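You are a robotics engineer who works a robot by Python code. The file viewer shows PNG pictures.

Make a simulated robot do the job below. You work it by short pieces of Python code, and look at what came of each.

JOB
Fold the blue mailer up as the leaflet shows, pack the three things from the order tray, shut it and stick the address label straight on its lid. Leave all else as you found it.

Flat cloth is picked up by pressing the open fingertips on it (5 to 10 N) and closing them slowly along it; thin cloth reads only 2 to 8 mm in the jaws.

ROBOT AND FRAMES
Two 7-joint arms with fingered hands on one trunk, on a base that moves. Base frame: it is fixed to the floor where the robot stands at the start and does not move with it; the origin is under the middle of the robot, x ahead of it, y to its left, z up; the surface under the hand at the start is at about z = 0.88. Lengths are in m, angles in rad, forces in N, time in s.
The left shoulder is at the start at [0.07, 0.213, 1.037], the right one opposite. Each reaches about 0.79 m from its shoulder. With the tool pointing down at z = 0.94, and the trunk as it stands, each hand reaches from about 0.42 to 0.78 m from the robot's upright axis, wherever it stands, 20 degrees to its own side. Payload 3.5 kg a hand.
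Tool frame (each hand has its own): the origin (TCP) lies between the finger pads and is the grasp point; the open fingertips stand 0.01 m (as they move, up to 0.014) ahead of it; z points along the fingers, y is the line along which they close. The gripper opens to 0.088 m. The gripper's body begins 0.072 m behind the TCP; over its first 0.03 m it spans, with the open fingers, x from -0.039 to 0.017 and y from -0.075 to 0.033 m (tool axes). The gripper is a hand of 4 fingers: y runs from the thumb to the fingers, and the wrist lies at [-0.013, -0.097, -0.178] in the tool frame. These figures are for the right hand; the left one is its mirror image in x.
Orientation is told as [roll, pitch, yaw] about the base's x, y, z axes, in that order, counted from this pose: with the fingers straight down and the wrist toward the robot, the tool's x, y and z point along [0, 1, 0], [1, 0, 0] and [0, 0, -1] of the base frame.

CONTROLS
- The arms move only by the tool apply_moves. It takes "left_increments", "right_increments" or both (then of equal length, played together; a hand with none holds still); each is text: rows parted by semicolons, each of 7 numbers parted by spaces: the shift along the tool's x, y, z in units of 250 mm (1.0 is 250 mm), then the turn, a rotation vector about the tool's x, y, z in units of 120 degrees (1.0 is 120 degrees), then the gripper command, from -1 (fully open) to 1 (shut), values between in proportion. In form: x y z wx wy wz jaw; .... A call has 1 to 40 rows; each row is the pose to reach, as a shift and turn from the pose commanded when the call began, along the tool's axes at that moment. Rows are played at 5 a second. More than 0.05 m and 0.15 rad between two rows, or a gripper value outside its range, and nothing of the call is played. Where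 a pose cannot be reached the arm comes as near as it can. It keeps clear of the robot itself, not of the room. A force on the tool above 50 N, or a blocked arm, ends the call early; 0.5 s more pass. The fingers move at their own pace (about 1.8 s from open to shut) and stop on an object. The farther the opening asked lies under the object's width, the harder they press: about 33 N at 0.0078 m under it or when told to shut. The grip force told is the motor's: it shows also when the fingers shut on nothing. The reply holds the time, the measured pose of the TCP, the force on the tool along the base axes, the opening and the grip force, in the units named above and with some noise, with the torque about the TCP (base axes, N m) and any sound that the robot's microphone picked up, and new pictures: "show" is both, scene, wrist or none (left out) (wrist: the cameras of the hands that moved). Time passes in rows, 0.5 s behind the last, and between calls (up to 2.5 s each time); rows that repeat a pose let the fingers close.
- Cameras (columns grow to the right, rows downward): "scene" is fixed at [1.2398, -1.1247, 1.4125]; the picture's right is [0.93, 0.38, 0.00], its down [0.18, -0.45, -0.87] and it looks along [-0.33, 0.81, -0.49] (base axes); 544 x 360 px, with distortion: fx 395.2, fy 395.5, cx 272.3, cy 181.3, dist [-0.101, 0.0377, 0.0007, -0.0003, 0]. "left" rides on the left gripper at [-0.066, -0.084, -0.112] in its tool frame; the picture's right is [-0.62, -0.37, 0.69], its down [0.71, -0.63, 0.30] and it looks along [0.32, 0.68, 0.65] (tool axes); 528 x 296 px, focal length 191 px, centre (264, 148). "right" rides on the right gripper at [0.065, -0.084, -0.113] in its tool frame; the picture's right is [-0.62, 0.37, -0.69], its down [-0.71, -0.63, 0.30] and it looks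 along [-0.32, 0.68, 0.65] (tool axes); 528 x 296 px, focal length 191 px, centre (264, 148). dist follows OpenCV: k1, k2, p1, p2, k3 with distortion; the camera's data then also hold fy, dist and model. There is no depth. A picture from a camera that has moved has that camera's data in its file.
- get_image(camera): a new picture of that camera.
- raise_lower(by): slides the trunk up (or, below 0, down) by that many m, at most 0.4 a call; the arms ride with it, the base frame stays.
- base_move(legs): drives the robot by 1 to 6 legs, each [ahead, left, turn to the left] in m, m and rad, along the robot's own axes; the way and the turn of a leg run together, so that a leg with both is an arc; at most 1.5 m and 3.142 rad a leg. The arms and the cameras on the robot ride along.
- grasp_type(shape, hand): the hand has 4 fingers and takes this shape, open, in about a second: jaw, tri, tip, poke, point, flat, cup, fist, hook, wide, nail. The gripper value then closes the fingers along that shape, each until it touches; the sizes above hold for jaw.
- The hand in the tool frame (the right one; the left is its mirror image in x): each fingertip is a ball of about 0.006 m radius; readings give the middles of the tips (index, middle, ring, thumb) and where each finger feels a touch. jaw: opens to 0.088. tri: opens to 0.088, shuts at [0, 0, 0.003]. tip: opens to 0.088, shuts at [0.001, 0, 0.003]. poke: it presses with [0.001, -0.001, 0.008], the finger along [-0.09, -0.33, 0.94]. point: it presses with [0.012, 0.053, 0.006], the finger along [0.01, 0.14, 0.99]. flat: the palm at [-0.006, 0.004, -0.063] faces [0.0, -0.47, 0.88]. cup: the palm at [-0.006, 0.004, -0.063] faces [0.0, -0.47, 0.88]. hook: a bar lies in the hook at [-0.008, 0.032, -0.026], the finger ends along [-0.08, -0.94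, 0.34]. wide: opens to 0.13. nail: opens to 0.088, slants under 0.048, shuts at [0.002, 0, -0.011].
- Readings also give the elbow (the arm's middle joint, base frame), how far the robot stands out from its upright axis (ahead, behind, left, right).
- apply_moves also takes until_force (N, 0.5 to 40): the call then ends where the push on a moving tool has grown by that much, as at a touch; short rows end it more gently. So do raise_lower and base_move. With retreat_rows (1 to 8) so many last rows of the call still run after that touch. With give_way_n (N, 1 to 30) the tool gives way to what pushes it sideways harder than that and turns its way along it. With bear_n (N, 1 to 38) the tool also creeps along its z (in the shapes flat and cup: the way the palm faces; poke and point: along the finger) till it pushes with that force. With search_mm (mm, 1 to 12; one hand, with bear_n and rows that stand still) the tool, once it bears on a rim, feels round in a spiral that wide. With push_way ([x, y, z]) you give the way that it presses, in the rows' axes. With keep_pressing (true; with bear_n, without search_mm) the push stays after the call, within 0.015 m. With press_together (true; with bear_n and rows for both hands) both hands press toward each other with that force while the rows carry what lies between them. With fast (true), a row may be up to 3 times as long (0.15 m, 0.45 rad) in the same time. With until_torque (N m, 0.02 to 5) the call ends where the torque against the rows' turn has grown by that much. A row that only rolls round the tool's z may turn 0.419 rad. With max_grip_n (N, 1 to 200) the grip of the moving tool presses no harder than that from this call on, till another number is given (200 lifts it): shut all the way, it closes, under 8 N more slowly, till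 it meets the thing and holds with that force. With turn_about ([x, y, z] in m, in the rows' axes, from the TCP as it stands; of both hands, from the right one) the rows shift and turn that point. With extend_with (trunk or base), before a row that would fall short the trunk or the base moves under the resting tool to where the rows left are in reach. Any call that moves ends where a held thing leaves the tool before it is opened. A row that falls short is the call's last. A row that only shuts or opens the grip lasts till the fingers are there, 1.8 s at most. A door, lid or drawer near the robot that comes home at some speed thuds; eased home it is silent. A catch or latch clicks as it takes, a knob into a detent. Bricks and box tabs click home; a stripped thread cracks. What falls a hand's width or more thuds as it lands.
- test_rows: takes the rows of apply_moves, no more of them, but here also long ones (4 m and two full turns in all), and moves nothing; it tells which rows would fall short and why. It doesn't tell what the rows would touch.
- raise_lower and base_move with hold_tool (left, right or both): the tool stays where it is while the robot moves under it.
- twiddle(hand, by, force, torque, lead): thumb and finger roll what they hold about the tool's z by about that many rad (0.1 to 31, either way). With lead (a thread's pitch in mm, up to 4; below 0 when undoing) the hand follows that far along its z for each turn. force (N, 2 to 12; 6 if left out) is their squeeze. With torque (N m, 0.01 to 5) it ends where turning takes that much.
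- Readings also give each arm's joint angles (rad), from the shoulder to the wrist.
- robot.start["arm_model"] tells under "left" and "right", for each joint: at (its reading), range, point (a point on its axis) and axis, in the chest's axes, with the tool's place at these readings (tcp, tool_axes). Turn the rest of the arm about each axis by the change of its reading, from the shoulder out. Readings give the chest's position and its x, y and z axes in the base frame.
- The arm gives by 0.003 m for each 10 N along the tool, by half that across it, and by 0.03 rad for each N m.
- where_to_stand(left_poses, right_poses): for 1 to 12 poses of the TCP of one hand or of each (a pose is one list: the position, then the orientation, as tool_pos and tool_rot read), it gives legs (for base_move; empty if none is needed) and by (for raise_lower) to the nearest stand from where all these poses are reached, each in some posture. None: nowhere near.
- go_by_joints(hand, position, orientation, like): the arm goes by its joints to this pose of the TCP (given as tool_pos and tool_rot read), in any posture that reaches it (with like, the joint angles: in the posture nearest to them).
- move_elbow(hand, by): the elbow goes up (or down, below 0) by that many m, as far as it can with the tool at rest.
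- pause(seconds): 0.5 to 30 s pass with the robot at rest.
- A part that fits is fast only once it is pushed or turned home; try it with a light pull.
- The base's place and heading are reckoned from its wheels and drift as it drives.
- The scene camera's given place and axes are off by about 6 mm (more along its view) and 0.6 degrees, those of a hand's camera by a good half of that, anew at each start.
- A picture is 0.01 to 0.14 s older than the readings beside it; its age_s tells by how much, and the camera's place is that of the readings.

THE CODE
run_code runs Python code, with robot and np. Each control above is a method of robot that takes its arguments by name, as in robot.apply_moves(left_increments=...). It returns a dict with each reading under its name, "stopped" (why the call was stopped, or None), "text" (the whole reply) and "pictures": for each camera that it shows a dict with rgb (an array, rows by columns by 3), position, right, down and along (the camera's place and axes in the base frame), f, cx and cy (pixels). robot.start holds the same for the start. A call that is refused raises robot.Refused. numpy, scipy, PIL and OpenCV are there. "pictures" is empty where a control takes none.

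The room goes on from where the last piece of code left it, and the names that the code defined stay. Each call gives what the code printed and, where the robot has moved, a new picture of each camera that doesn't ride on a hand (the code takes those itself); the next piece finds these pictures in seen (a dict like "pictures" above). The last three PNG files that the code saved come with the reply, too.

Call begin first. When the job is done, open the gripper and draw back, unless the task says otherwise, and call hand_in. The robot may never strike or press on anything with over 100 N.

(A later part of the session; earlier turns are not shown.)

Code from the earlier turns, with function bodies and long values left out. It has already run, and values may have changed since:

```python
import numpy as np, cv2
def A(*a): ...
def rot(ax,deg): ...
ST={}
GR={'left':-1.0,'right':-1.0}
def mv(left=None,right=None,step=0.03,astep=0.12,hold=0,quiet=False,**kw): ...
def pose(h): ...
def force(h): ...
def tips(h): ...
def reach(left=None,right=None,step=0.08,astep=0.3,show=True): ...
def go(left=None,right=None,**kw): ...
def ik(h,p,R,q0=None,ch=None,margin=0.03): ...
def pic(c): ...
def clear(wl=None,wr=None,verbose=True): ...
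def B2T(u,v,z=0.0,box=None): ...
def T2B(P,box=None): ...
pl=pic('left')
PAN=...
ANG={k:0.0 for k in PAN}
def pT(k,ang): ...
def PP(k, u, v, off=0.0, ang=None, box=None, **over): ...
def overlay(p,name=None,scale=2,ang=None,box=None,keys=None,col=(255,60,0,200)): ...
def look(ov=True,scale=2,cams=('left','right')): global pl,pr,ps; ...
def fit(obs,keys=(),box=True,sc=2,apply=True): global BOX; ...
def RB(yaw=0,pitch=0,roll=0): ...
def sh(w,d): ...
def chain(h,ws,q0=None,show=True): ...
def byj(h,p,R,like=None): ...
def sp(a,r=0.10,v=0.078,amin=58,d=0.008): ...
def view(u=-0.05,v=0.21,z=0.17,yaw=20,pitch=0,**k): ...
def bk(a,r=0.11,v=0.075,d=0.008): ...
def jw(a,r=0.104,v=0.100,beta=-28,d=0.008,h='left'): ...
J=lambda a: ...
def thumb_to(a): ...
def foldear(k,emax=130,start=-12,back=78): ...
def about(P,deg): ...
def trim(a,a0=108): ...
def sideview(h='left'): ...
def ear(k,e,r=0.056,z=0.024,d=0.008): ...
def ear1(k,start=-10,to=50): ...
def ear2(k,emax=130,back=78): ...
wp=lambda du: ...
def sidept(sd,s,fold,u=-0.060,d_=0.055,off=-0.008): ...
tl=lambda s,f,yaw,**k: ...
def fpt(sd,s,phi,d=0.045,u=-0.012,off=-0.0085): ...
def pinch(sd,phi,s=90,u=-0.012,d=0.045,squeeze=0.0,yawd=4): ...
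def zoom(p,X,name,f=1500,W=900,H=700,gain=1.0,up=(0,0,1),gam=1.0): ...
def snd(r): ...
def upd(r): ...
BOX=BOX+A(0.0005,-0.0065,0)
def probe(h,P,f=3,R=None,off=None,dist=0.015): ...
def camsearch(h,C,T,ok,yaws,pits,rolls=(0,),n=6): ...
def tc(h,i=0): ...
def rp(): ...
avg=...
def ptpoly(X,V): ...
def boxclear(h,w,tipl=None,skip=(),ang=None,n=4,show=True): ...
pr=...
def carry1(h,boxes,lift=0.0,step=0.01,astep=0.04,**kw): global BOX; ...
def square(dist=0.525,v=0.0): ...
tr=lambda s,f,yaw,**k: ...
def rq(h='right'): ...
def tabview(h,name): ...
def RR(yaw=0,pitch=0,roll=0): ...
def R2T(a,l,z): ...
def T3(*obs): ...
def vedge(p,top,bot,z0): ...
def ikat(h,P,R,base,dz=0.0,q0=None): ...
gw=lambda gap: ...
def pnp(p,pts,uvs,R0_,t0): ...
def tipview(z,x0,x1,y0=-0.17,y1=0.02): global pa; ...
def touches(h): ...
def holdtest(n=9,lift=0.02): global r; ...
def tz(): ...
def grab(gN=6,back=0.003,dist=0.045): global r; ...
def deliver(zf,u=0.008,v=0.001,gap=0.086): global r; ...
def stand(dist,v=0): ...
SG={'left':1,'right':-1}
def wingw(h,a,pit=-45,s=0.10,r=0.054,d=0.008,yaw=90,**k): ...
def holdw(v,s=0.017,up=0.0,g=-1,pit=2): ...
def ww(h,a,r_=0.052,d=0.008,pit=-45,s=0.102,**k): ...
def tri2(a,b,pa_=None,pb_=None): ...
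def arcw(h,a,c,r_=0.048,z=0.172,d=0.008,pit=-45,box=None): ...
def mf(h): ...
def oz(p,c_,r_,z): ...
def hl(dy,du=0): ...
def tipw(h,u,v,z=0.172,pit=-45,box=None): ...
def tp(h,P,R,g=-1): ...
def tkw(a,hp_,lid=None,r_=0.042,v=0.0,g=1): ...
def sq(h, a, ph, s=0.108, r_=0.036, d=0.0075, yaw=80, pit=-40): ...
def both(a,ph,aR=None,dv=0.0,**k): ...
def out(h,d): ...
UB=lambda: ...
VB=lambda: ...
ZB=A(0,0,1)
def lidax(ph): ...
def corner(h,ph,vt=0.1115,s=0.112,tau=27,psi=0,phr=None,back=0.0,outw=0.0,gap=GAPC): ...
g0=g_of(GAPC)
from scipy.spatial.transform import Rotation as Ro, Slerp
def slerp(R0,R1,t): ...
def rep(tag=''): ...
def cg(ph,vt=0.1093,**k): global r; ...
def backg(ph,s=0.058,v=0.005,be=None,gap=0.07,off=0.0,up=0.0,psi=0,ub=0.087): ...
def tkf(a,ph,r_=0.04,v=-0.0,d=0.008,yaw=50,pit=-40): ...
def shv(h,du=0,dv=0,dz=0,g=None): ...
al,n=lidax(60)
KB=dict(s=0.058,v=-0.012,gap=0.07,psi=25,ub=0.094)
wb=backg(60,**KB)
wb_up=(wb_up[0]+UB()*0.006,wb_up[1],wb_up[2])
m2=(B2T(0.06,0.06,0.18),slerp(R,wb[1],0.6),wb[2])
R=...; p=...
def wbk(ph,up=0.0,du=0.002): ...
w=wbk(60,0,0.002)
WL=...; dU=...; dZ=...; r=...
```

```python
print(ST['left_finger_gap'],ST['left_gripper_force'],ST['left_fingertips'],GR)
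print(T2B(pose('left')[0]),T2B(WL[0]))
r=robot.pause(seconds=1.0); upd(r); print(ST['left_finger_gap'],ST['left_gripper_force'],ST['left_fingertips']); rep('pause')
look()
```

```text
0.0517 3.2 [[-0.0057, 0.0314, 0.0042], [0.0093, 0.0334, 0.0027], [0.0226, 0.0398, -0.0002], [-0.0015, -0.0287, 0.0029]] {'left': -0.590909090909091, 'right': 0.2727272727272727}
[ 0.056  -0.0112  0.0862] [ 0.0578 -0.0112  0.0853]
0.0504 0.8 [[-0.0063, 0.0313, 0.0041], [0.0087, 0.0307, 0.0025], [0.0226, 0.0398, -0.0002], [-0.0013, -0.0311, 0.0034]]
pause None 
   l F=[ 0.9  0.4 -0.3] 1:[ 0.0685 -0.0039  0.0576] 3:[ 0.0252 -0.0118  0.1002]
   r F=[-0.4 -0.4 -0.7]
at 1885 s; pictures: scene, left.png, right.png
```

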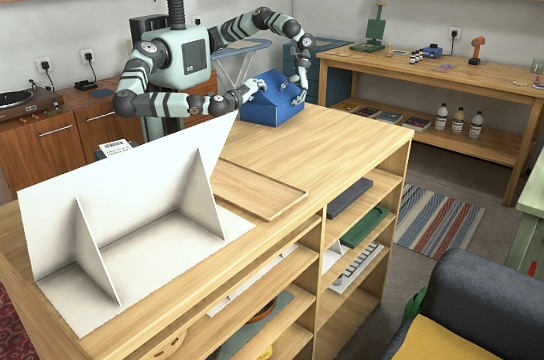

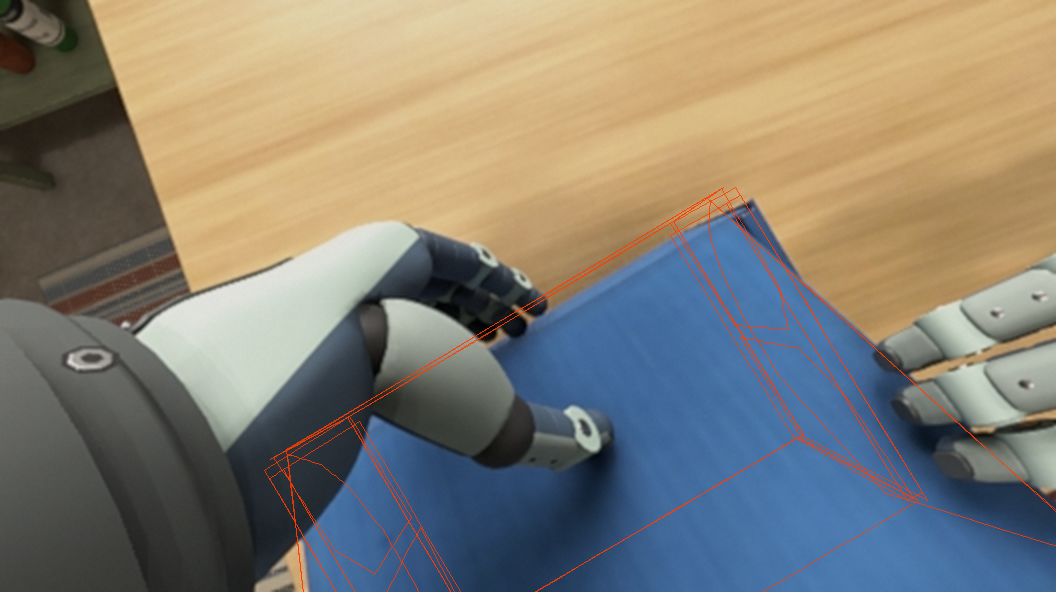

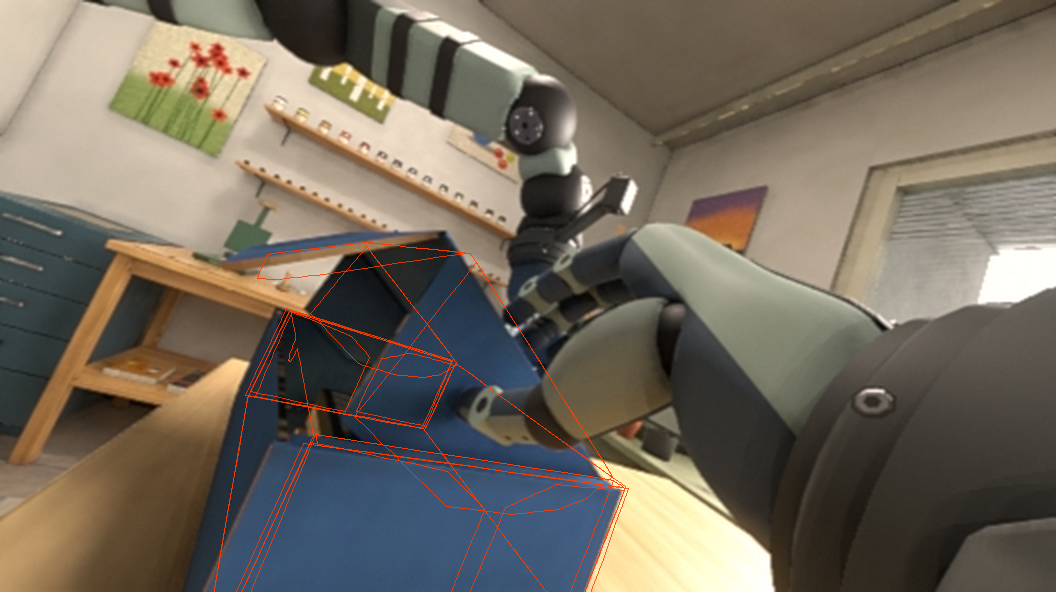

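```python
PAN['lid']
obs=[(pl,'sR',0.077,-0.193,753,201),(pr,'sR',-0.077,-0.193,273,445),(pr,'sR',0.077,-0.193,615,491),(pr,'lid',0.300,-0.106,445,234),(pr,'sL',-0.077,0.193,279,310),(pr,'tk',0.362,-0.096,232,268)]
Bprev=BOX.copy()
fit(obs,keys=('lid','tk'))
phn=ANG['lid']+ANG['B']-90; print(phn,T2B(B2T(0,0),Bprev))
RG=A(-0.023,0.049,0.0)
def tkf(a,ph,r_=0.04,v=-0.0,d=0.008,yaw=68,pit=-25):
    P=PP('tk',0.296+r_,v,-d,tk=a,lid=ph+90-ANG['B'])+lidax(ph)[0]*0.004
    R=RB(yaw,pit,0)
    return (P-R@RG,R,-1)
al,n=lidax(60)
p,R=pose('right')
r1_=(p+n*0.008-VB()*0.03,R,g0); r2_=(p+n*0.015-VB()*0.07,R,-1)
wt=tkf(ANG['tk'],phn,d=0.03,r_=0.04,v=-0.005)
r3_=(B2T(-0.10,-0.19,0.15),slerp(R,wt[1],0.8),-1); r4_=(wt[0]-VB()*0.09-UB()*0.012+ZB*0.005,wt[1],-1)
tl=np.array([[0.005,0.049,0.002],[-0.009,0.05,0.003],[-0.023,0.05,0],[0,-0.05,0.001]])
for w in (r2_,r3_,r4_,wt): boxclear('right',w,tipl=tl)
boxclear('right',tkf(104,phn),tipl=tl,ang=dict(ANG,tk=104)); boxclear('right',tkf(100,72),tipl=tl,ang=dict(ANG,tk=100,lid=74))
clear(None,tkf(104,phn))
print(reach(right=[r1_,r2_,r3_,r4_,wt,tkf(85,phn),tkf(104,phn),tkf(100,72)]))
```

```text
box [0.5879 0.4138 8.4211] {'lid': np.float64(61.6), 'tk': np.float64(63.1)} res [-0.  -0.2  0.1 -6.5  4.  -2.8  1.5 -0.6  0.1 -3.2 -0.9  0.2]
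59.57182769068743 [-0.0071 -0.0012  0.    ]
right ik 0.000 [(0.062, 'f0b', 'lid'), (0.062, 'f0b', 'wR'), (0.064, 'f1b', 'lid'), (0.064, 'f1b', 'wR')]
right ik 0.000 [(0.052, 'f1b', 'lid'), (0.054, 'f2b', 'lid'), (0.055, 'f1b', 'tk'), (0.055, 'f1b', 'wR')]
right ik 0.000 [(0.037, 'f2b', 'tk'), (0.042, 'f1b', 'tk'), (0.05, 'f0b', 'tk'), (0.059, 'f2b', 'lid')]
right ik 0.000 [(0.027, 'f2b', 'tk'), (0.031, 'f1b', 'tk'), (0.039, 'f0b', 'tk'), (0.044, 'th2', 'tk')]
right ik 0.000 [(0.005, 'f2b', 'tk'), (0.016, 'f1b', 'tk'), (0.016, 'f2a', 'tk'), (0.021, 'f2a', 'lid')]
right ik 0.000 [(0.005, 'f2b', 'F'), (0.005, 'f2b', 'tk'), (0.009, 'f1b', 'F'), (0.012, 'f2a', 'tk')]
left ik err 0.0000 q [ 2.01 -0.01  0.88  0.84  0.92 -1.01 -0.14] lowest 0.098 palm2
right ik err 0.0000 q [ 1.34  1.    2.    2.36  0.75  0.07 -1.45] lowest 0.104 th1
hand-hand [(np.float64(0.103), 'th2', 'f2b'), (np.float64(0.106), 'th2', 'f2a'), (np.float64(0.114), 'th2', 'f1b')]
True
at 1885 s; pictures: scene
```

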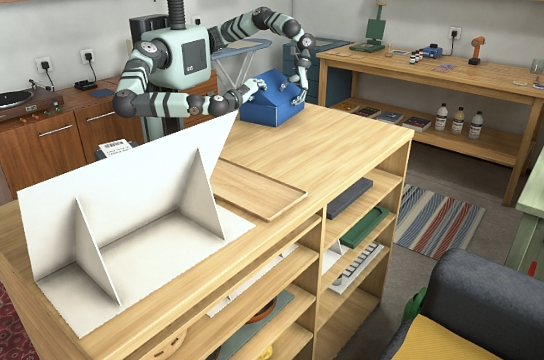

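```python
r=go(right=[r1_],quiet=True); rep('off')
r=go(right=[r2_,r3_,r4_,wt],quiet=True,hold=2); rep('front')
print(ST['left_finger_gap'],ST['left_gripper_force'],ST['left_fingertips'],ST['right_fingertips'])
look()
```

```text
off None 
   l F=[ 2.2 -0.6  0.8] 1:[ 0.0757 -0.0018  0.0572] 3:[ 0.0303 -0.0105  0.1016]
   r F=[1.2 0.6 0.2] 
front stopped in row 6 (left hand): the held thing left the tool; the commanded pose is now the measured one 
   l F=[-0.4  0.1  0.1] 
   r F=[ 0.1 -0.1  0.7] 
0.0679 0.0 [[-0.0048, 0.0413, 0.0025], [0.009, 0.0408, 0.0031], [0.0231, 0.0399, 0.0007], [0.0003, -0.0417, 0.0021]] [[0.0048, 0.0487, 0.0015], [-0.0108, 0.0506, 0.0044], [-0.0237, 0.0508, 0.0005], [0.0001, -0.0492, 0.0013]]
at 1889 s; pictures: scene, left.png, right.png
```

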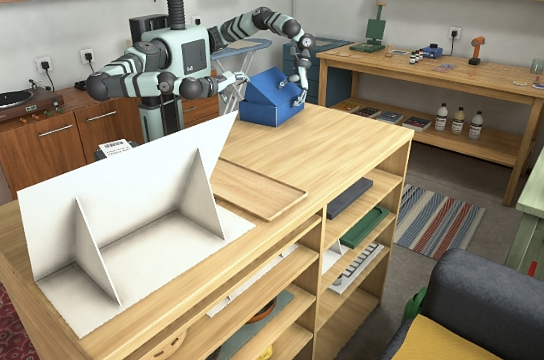

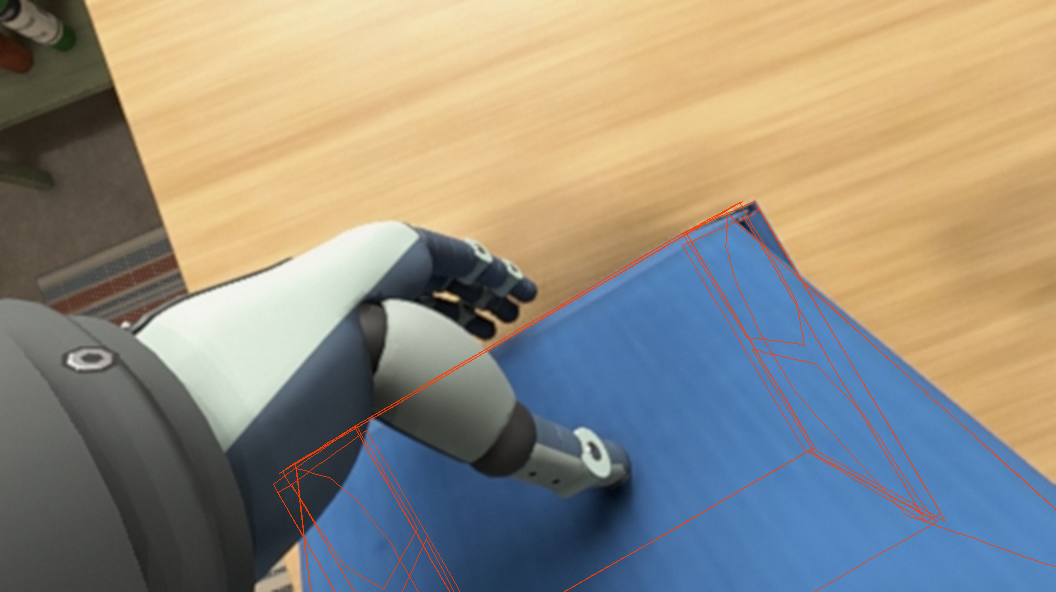

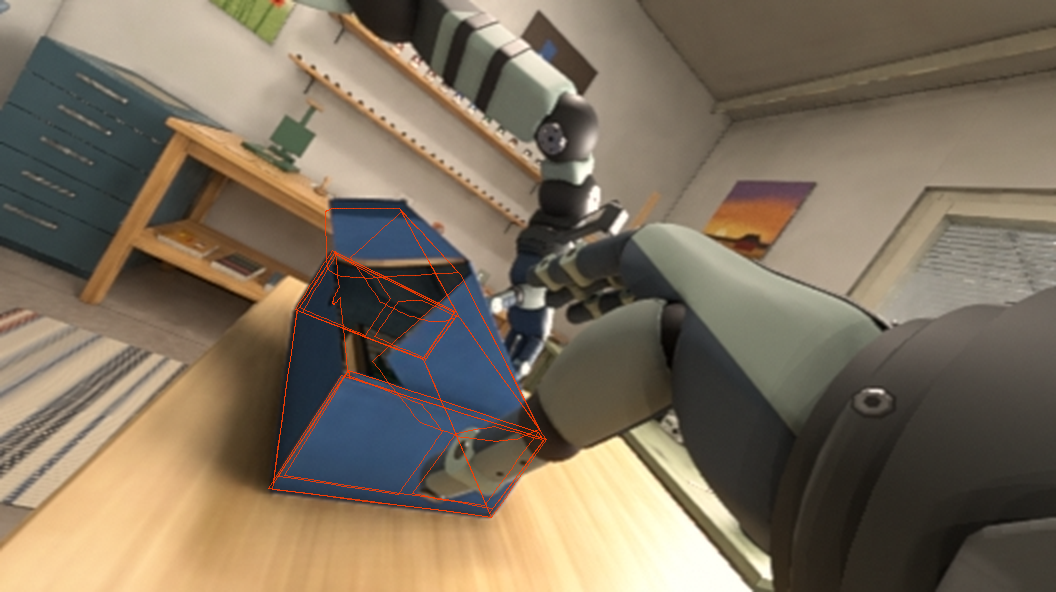

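```python
ANG['lid']=59; phn=ANG['lid']+ANG['B']-90
KB=dict(s=0.078,v=-0.018,gap=0.088,psi=28,ub=0.094)
wb=backg(phn,**dict(KB,off=0.007)); q,e=ik('left',wb[0],wb[1]); print(q.round(2),e)
tlL=tl*A(-1,1,1)
print([T2B(wb[0]+wb[1]@t).round(4) for t in tlL]); boxclear('left',wb,tipl=tlL)
p,R=pose('left')
r=go(left=[(p-R[:,2]*0.012,R,-1),(wb[0]-wb[1][:,2]*0.012,wb[1],-1)],quiet=True,hold=3,step=0.006); rep('open')
r=go(left=[(wb[0],wb[1],-1)],quiet=True,hold=1,step=0.004); rep('back')
wt=tkf(ANG['tk'],phn,d=0.03,r_=0.04,v=-0.005)
r=go(right=[r4_,wt],quiet=True,hold=2); rep('front')
print([T2B(x).round(4) for x in tips('left')])
look()
```

```text
[ 2.01 -0.    0.9   0.83  0.93 -1.04 -0.12] 5.922266458558556e-08
[array([ 0.0949, -0.0224,  0.0605]), array([ 0.0904, -0.0105,  0.0544]), array([0.0877, 0.0032, 0.0516]), array([ 0.0228, -0.0175,  0.1283])]
left ik 0.000 [(0.002, 'f2b', 'B'), (0.005, 'f1b', 'B'), (0.007, 'th2', 'lid'), (0.009, 'f0b', 'B')]
open None 
   l F=[0.2 0.  0.9] 
   r F=[-0.1  0.3  0.4] 
back None 
   l F=[-0.5  0.7  0. ] 
   r F=[0.7 0.5 0.3] 
front None 
   l F=[ 0.3  0.2 -0.5] 
   r F=[-0.   0.1 -0.2] 
[array([ 0.0964, -0.0211,  0.0595]), array([ 0.091 , -0.009 ,  0.0523]), array([0.0888, 0.0046, 0.051 ]), array([ 0.0239, -0.0169,  0.1285])]
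at 1897 s; pictures: scene, left.png, right.png
```

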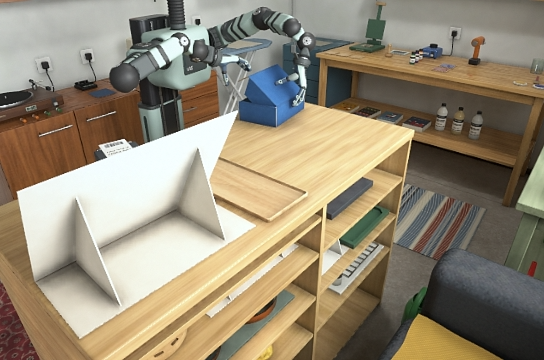

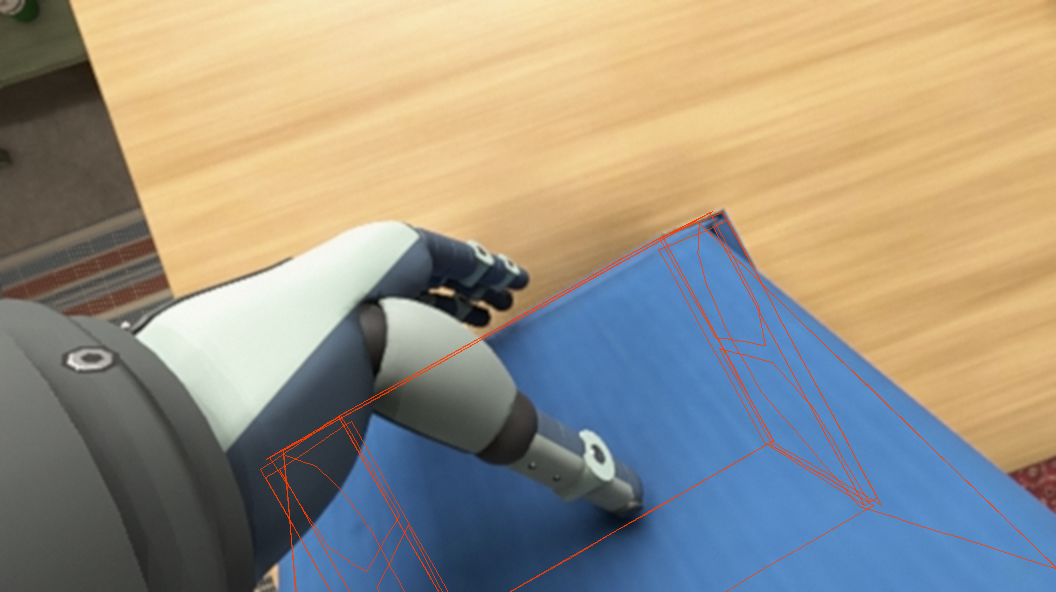

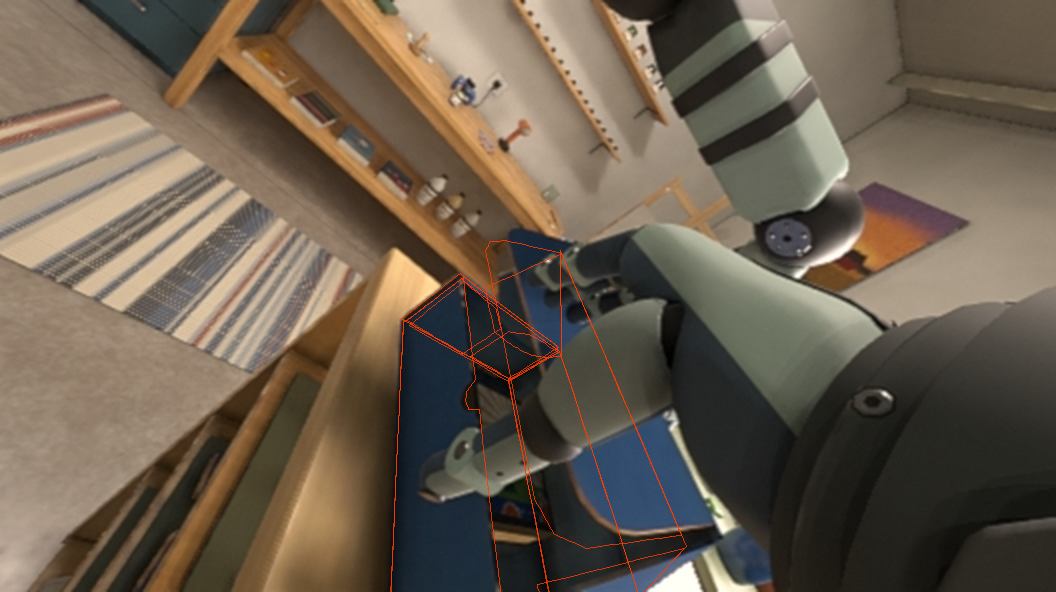

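```python
obs=[(pr,'lid',0.300,-0.106,718,535),(pr,'tk',0.362,-0.094,583,503),(pr,'tk',0.362,0.094,513,232)]
fit(obs,keys=('lid','tk'),box=False)
phn=ANG['lid']+ANG['B']-90; print(phn)
r=robot.pause(seconds=1.0); upd(r); rep('pause')
overlay(pr,'right.png')
```

```text
box [0.5879 0.4138 8.4211] {'lid': np.float64(53.9), 'tk': np.float64(61.7)} res [-0.1  0.6  1.7  5.4 -2.8 -0.3]
51.781570939757614
pause None 
   l F=[-0.   1.3 -0.5] 
   r F=[0.3 0.3 0.4]
at 1900 s; pictures: scene, right.png
```

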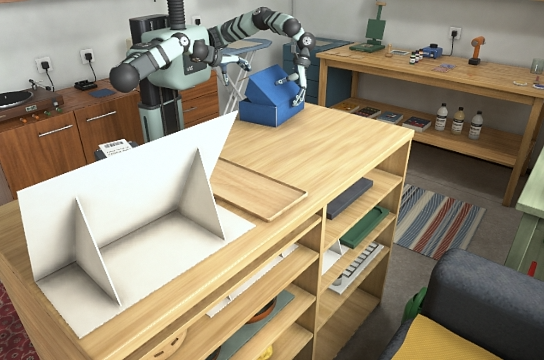

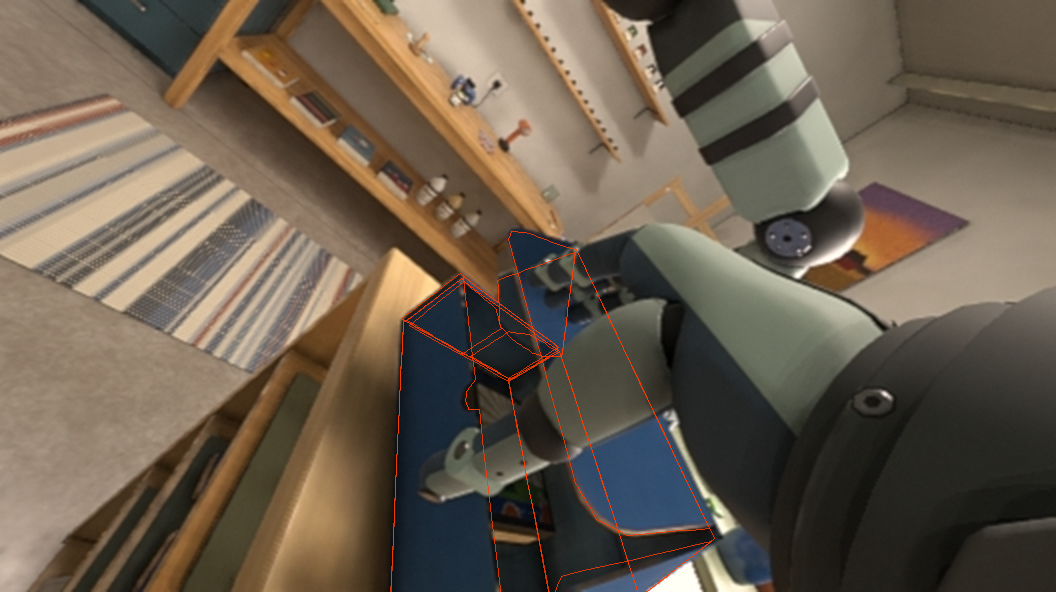

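```python
def tk2(a,ph,du=0.0,**k):
    w=tkf(a,ph,**k); return (w[0]+UB()*du,w[1],-1)
for a,ph,du,d in ((62,52,0,0.014),(70,53,0,0.008),(80,54,0.001,0.008),(90,55.5,0.002,0.008),(98,57,0.003,0.008)):
    r=mv(right=[tk2(a,ph,du,d=d,r_=0.042,v=0.0)],step=0.004,quiet=True,hold=1); rep((a,ph))
    if r['stopped'] or np.linalg.norm(force('right'))>9: break
ANG['tk']=a; ANG['lid']=ph+90-ANG['B']
look()
```

```text
(62, 52) None 
   l F=[-0.4 -0.2 -0.5] 
   r F=[ 0.8  0.7 -0.8] 
(70, 53) None 
   l F=[0.8 0.8 0.9] 
   r F=[-1.  -0.2  1.6] 2:[-0.075   0.0042  0.1441]
(80, 54) None 
   l F=[-0.8  0.4 -0.8] 
   r F=[-1.6  0.3  0.9] 2:[-0.0731  0.0052  0.136 ]
(90, 55.5) None 
   l F=[ 0.7 -0.5  0.2] 2:[0.0846 0.0048 0.0511]
   r F=[-2.4 -0.7  1.6] 2:[-0.0666  0.008   0.1269]
(98, 57) None 
   l F=[ 2.2 -0.3 -0.9] 2:[0.085  0.0051 0.0497]
   r F=[-3.3  0.8  2.2] 2:[-0.065   0.0054  0.1191]
at 1908 s; pictures: scene, left.png, right.png
```

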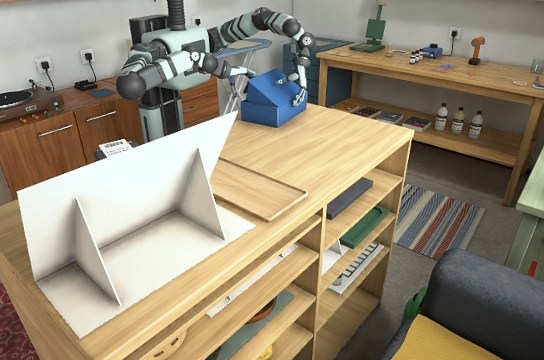

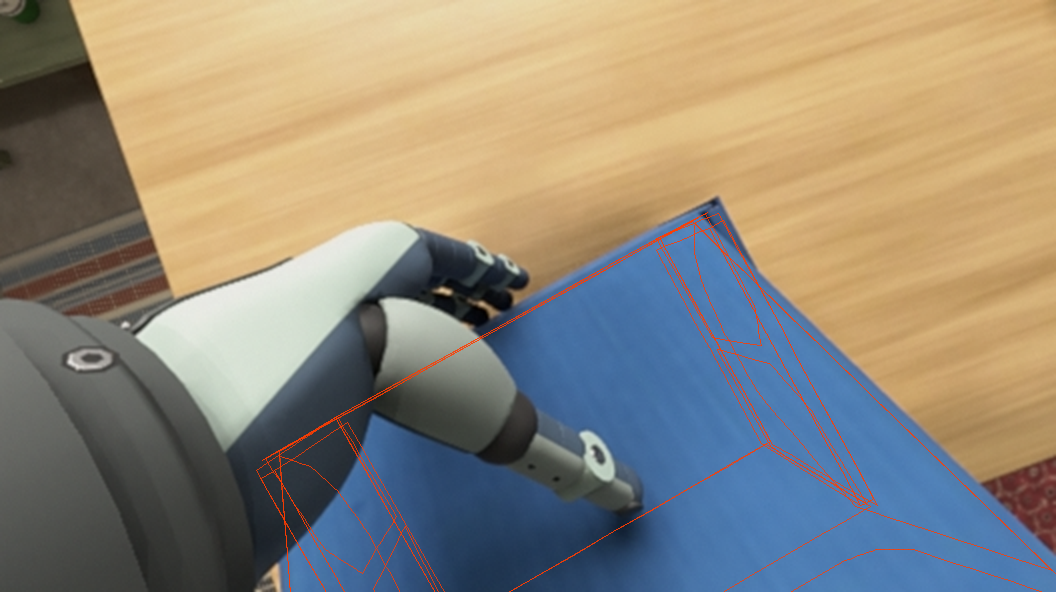

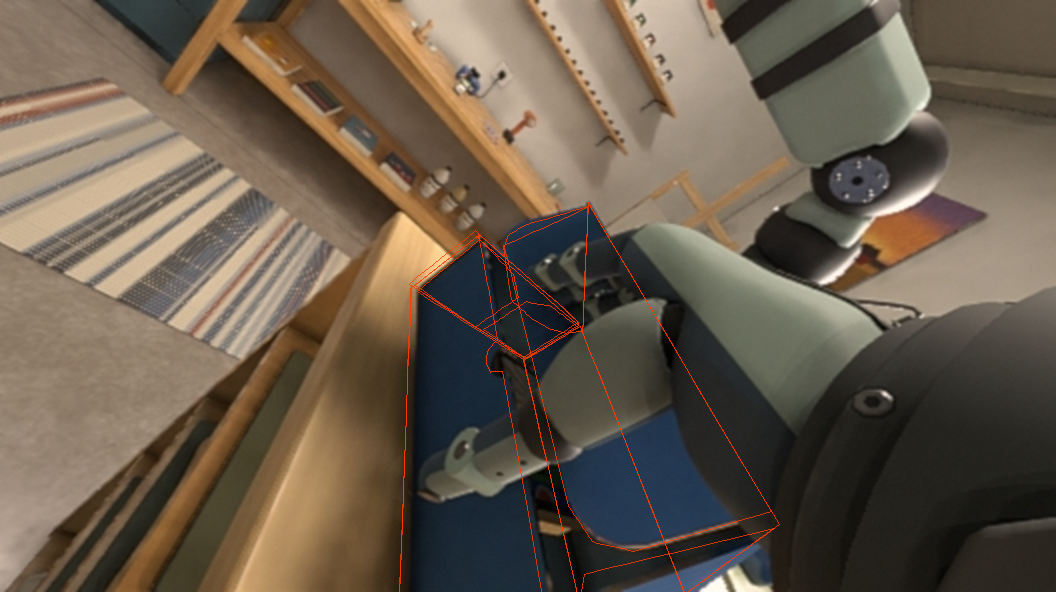

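```python
Bold=BOX.copy(); P_=B2T(0.005,0); BOX[0],BOX[1]=P_[0],P_[1]
WR=tk2(98,57,0.003,r_=0.042); WR=(WR[0]-UB()*0.005,WR[1],-1)   # as commanded just now
print((WR[0]-pose('right')[0]).round(4))
WL0=(wb[0],wb[1],-1); piv=wb[0]+wb[1]@tlL[2]
def wl_(deg,dz=0.0):
    Q=rot(VB(),np.radians(-deg)); return (piv+Q@(WL0[0]-piv)+ZB*dz,Q@WL0[1],-1)
for dg in (0,4,8,12,16): w=wl_(dg); print(dg,T2B(w[0]+w[1]@tlL[3]).round(4))
def wr_(du,dz): return (WR[0]+UB()*du+ZB*dz,WR[1],-1)
r=mv(left=[wl_(4)],right=[wr_(0.007,-0.003)],step=0.002,astep=0.02,quiet=True,hold=2); rep(1)
ANG['tk']=106; ANG['lid']=58+90-ANG['B']
look()
```

```text
[ 0.0009  0.0011 -0.0006]
0 [ 0.0178 -0.0175  0.1283]
4 [ 0.0177 -0.0175  0.1282]
8 [ 0.0176 -0.0175  0.1281]
12 [ 0.0175 -0.0175  0.1281]
16 [ 0.0174 -0.0175  0.128 ]
1 None 
   l F=[2.5 0.9 0.9] 2:[0.0802 0.0031 0.0505]
   r F=[-3.2 -0.8  1.6] 2:[-0.0627  0.0072  0.1131]
at 1912 s; pictures: scene, left.png, right.png
```

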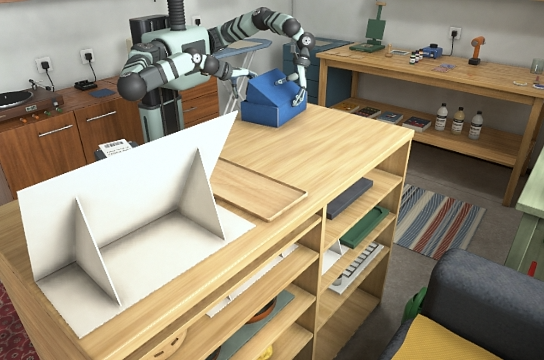

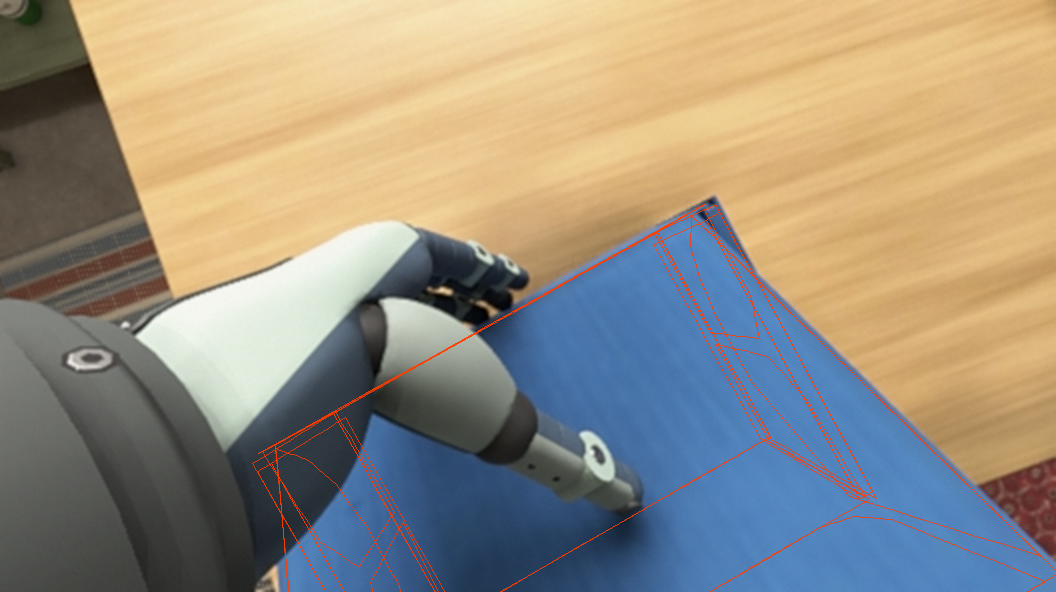

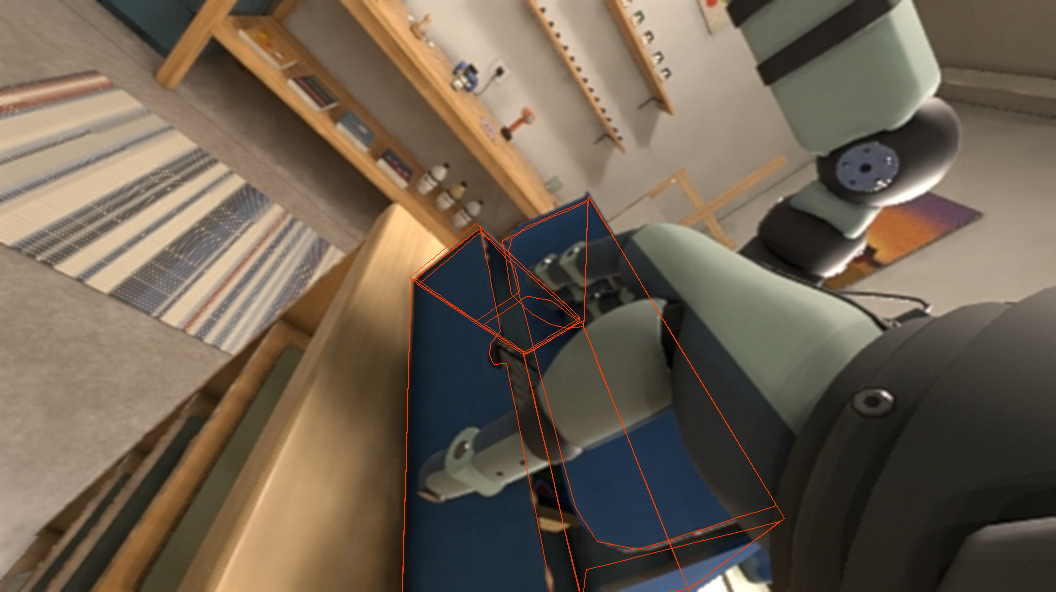

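```python
def wl_(deg,dz=0.0):
    Q=Ro.from_rotvec(VB()*np.radians(-deg)).as_matrix(); return (piv+Q@(WL0[0]-piv)+ZB*dz,Q@WL0[1],-1)
for dg in (0,4,8,12,16): w=wl_(dg); print(dg,T2B(w[0]+w[1]@tlL[3]).round(4))
print(T2B(wl_(8)[0]+wl_(8)[1]@tlL[3])[2]<0.125)
assert T2B(wl_(8)[0]+wl_(8)[1]@tlL[3])[2]<0.125
for dg,du,dz in ((5,0.008,-0.005),(8,0.008,-0.011),(11,0.0075,-0.017)):
    r=mv(left=[wl_(dg)],right=[wr_(du,dz)],step=0.002,astep=0.02,quiet=True,hold=2); rep(dg)
    if r['stopped'] or max(np.linalg.norm(force(h)) for h in SG)>9: break
ANG['tk']=104; ANG['lid']=64+90-ANG['B']
look()
```

```text
0 [ 0.0178 -0.0175  0.1283]
4 [ 0.0126 -0.0175  0.1236]
8 [ 0.0077 -0.0175  0.1185]
12 [ 0.0032 -0.0175  0.1131]
16 [-0.0008 -0.0175  0.1074]
True
5 None 
   l F=[ 4.8 -0.2  1.1] 2:[0.0812 0.0038 0.0502] 3:[ 0.0083 -0.0176  0.1179]
   r F=[-2.6  0.9  1.4] 2:[-0.0599  0.0056  0.1123]
8 None 
   l F=[4.2 1.  2.3] 1:[ 0.0782 -0.0114  0.056 ] 2:[0.0787 0.0029 0.0516] 3:[ 0.     -0.0166  0.1175]
   r F=[-3.1  0.1 -0.3] 2:[-0.0609  0.0011  0.1055]
11 None 
   l F=[4.3 1.  3.4] 2:[0.0764 0.0026 0.0549] 3:[-0.0024 -0.0161  0.1137]
   r F=[-3.8 -0.7 -2.1] 2:[-0.0616  0.0038  0.1   ]
at 1920 s; pictures: scene, left.png, right.png
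```

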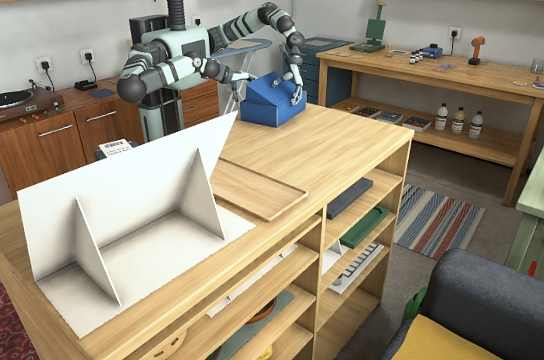

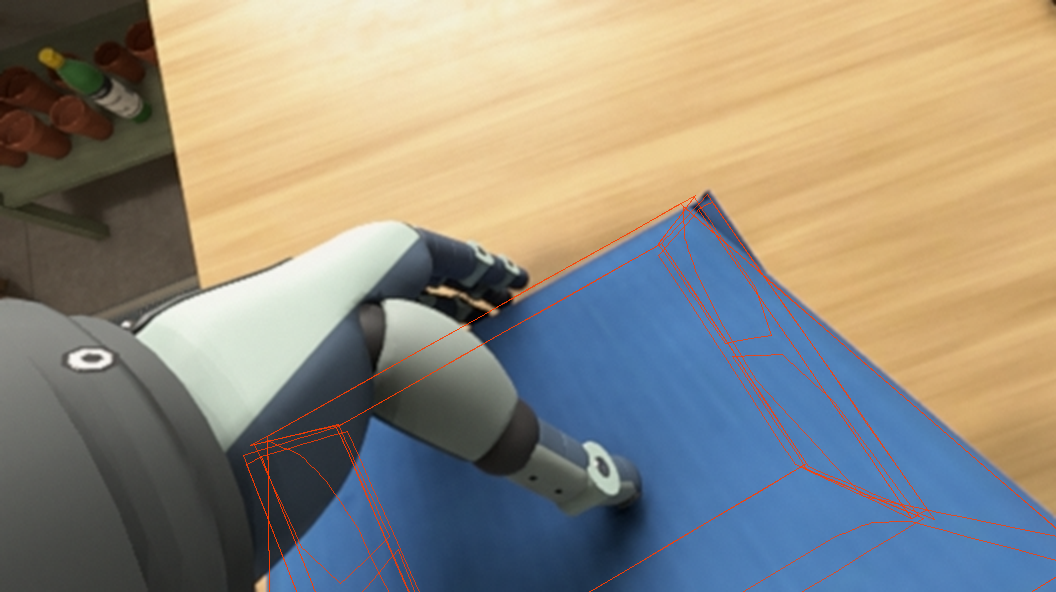

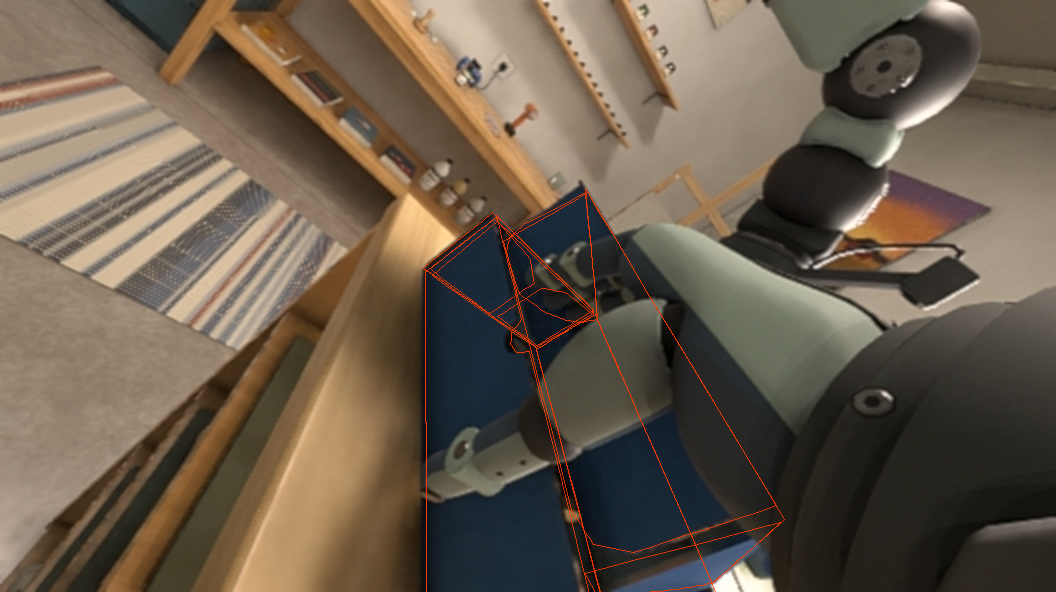

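```python
print(ST['left_finger_gap'],ST['left_fingertips'])
for dg,du,dz in ((14,0.0075,-0.019),(17,0.007,-0.021),(20,0.005,-0.022)):
    r=mv(left=[wl_(dg,-0.001*(dg-11)/3)],right=[wr_(du,dz)],step=0.002,astep=0.02,quiet=True,hold=2); rep(dg)
    if r['stopped'] or max(np.linalg.norm(force(h)) for h in SG)>10: break
ANG['tk']=102; ANG['lid']=69+90-ANG['B']
look(ov=False)
```

```text
0.0768 [[-0.005, 0.0496, 0.0022], [0.0087, 0.0499, 0.0028], [0.023, 0.0489, 0.0015], [-0.0013, -0.0484, 0.0005]]
14 None 
   l F=[5.8 0.6 8.3] 2:[0.0776 0.0037 0.05  ] 3:[-0.0038 -0.0168  0.1069]
   r F=[-6.2 -1.  -3.6] 2:[-0.0633  0.0039  0.1014]
at 1924 s; pictures: scene, left.png, right.png
```

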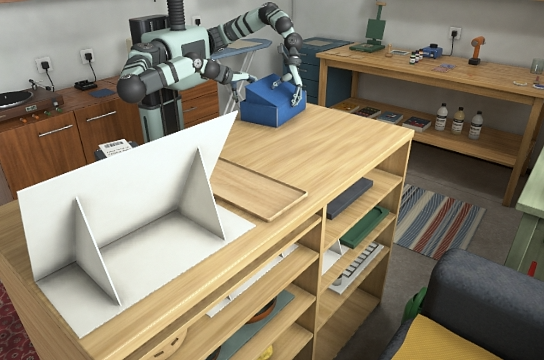

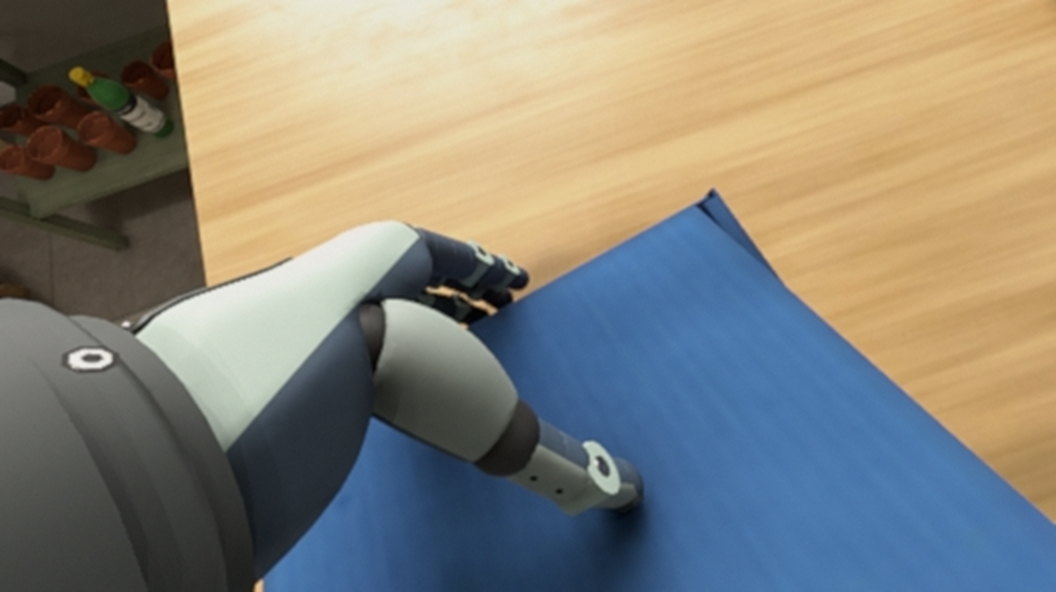

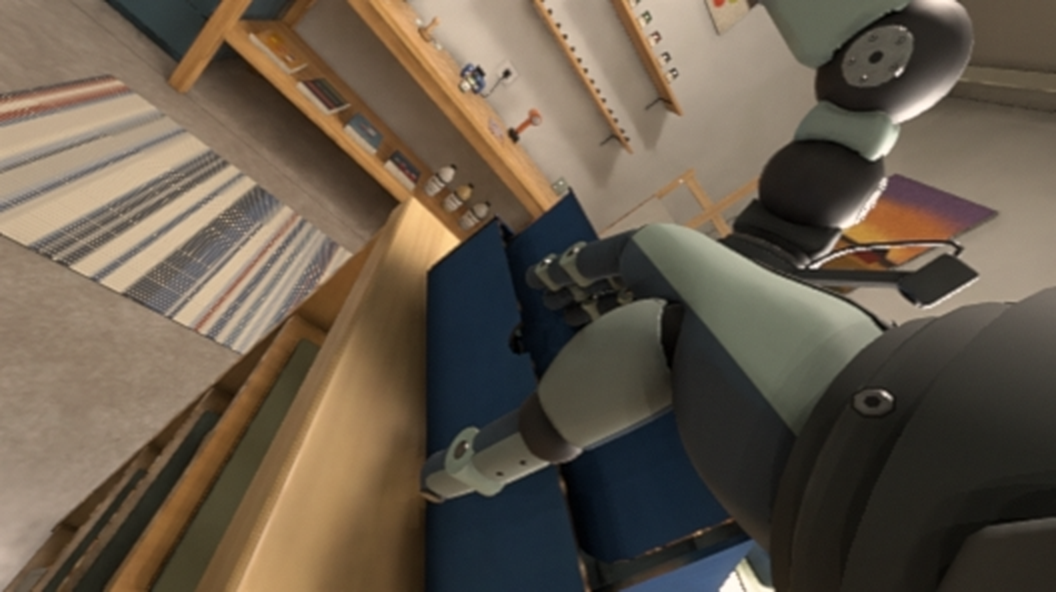

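```python
pa=avg('right',4)
zoom(pa,B2T(-0.072,-0.07,0.078),'z1.png',f=700,gain=2.2)
zoom(pa,B2T(-0.072,0.06,0.078),'z2.png',f=1200,gain=2.5)
ps=pic('scene'); zoom(ps,B2T(-0.02,0,0.08),'z3.png',f=4500,gain=1.2)
```

```text
at 1927 s; pictures: z1.png, z2.png, z3.png
```

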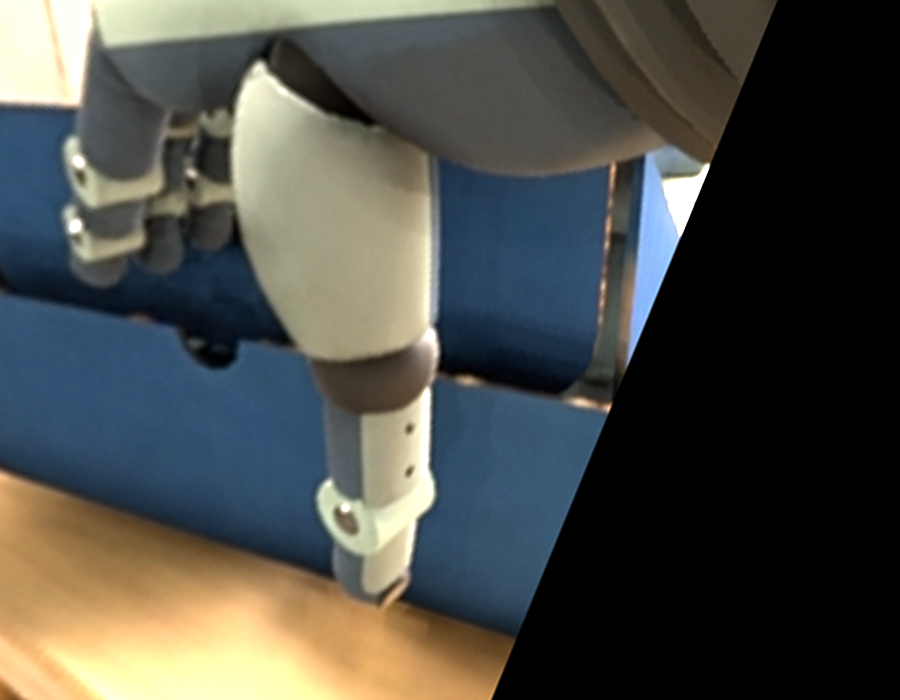

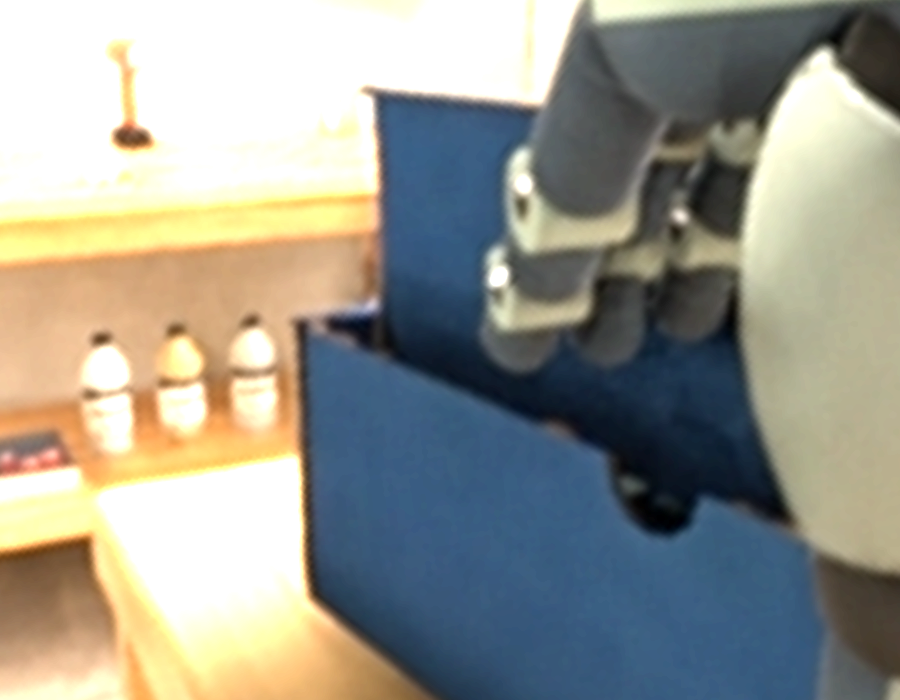

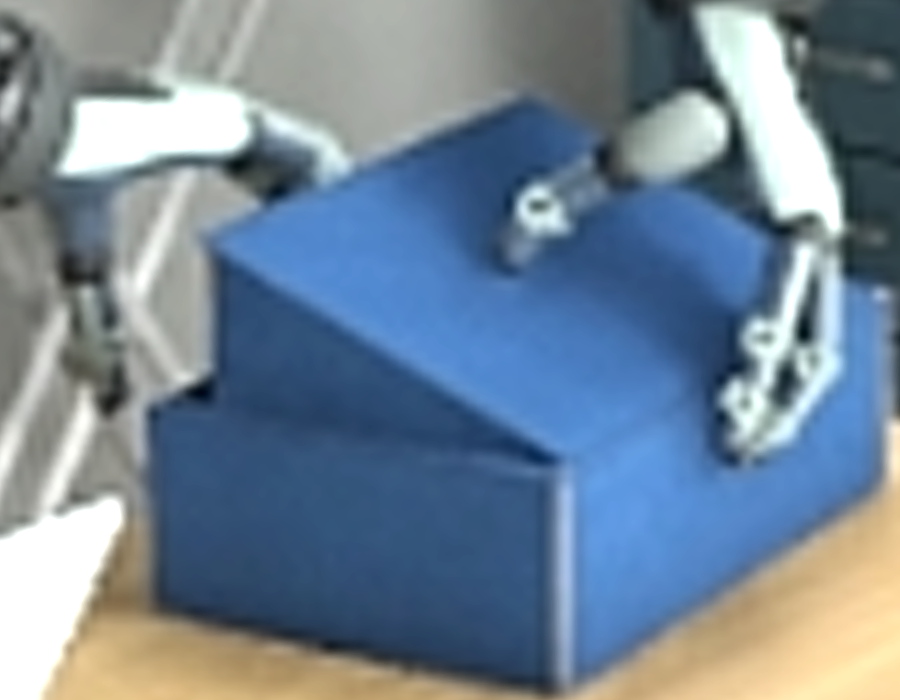

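```python
for dg,du,dz in ((16,0.005,-0.023),(18.5,0.002,-0.026),(21,-0.002,-0.027)):
    r=mv(left=[wl_(dg,-0.001*(dg-11)/3)],right=[wr_(du,dz)],step=0.002,astep=0.02,quiet=True,hold=2); rep(dg)
    if r['stopped'] or max(np.linalg.norm(force(h)) for h in SG)>13: break
pa=avg('right',3)
zoom(pa,B2T(-0.072,-0.03,0.078),'z1.png',f=700,gain=2.2)
ps=pic('scene'); zoom(ps,B2T(-0.02,0,0.08),'z3.png',f=4500,gain=1.2)
```

```text
16 None 
   l F=[ 6.7  0.8 11.5] 2:[0.0784 0.004  0.0506] 3:[-0.0063 -0.0168  0.1023]
   r F=[-6.7  0.8 -4.4] 2:[-0.0656 -0.0014  0.1081]
at 1931 s; pictures: scene, z1.png, z3.png
```

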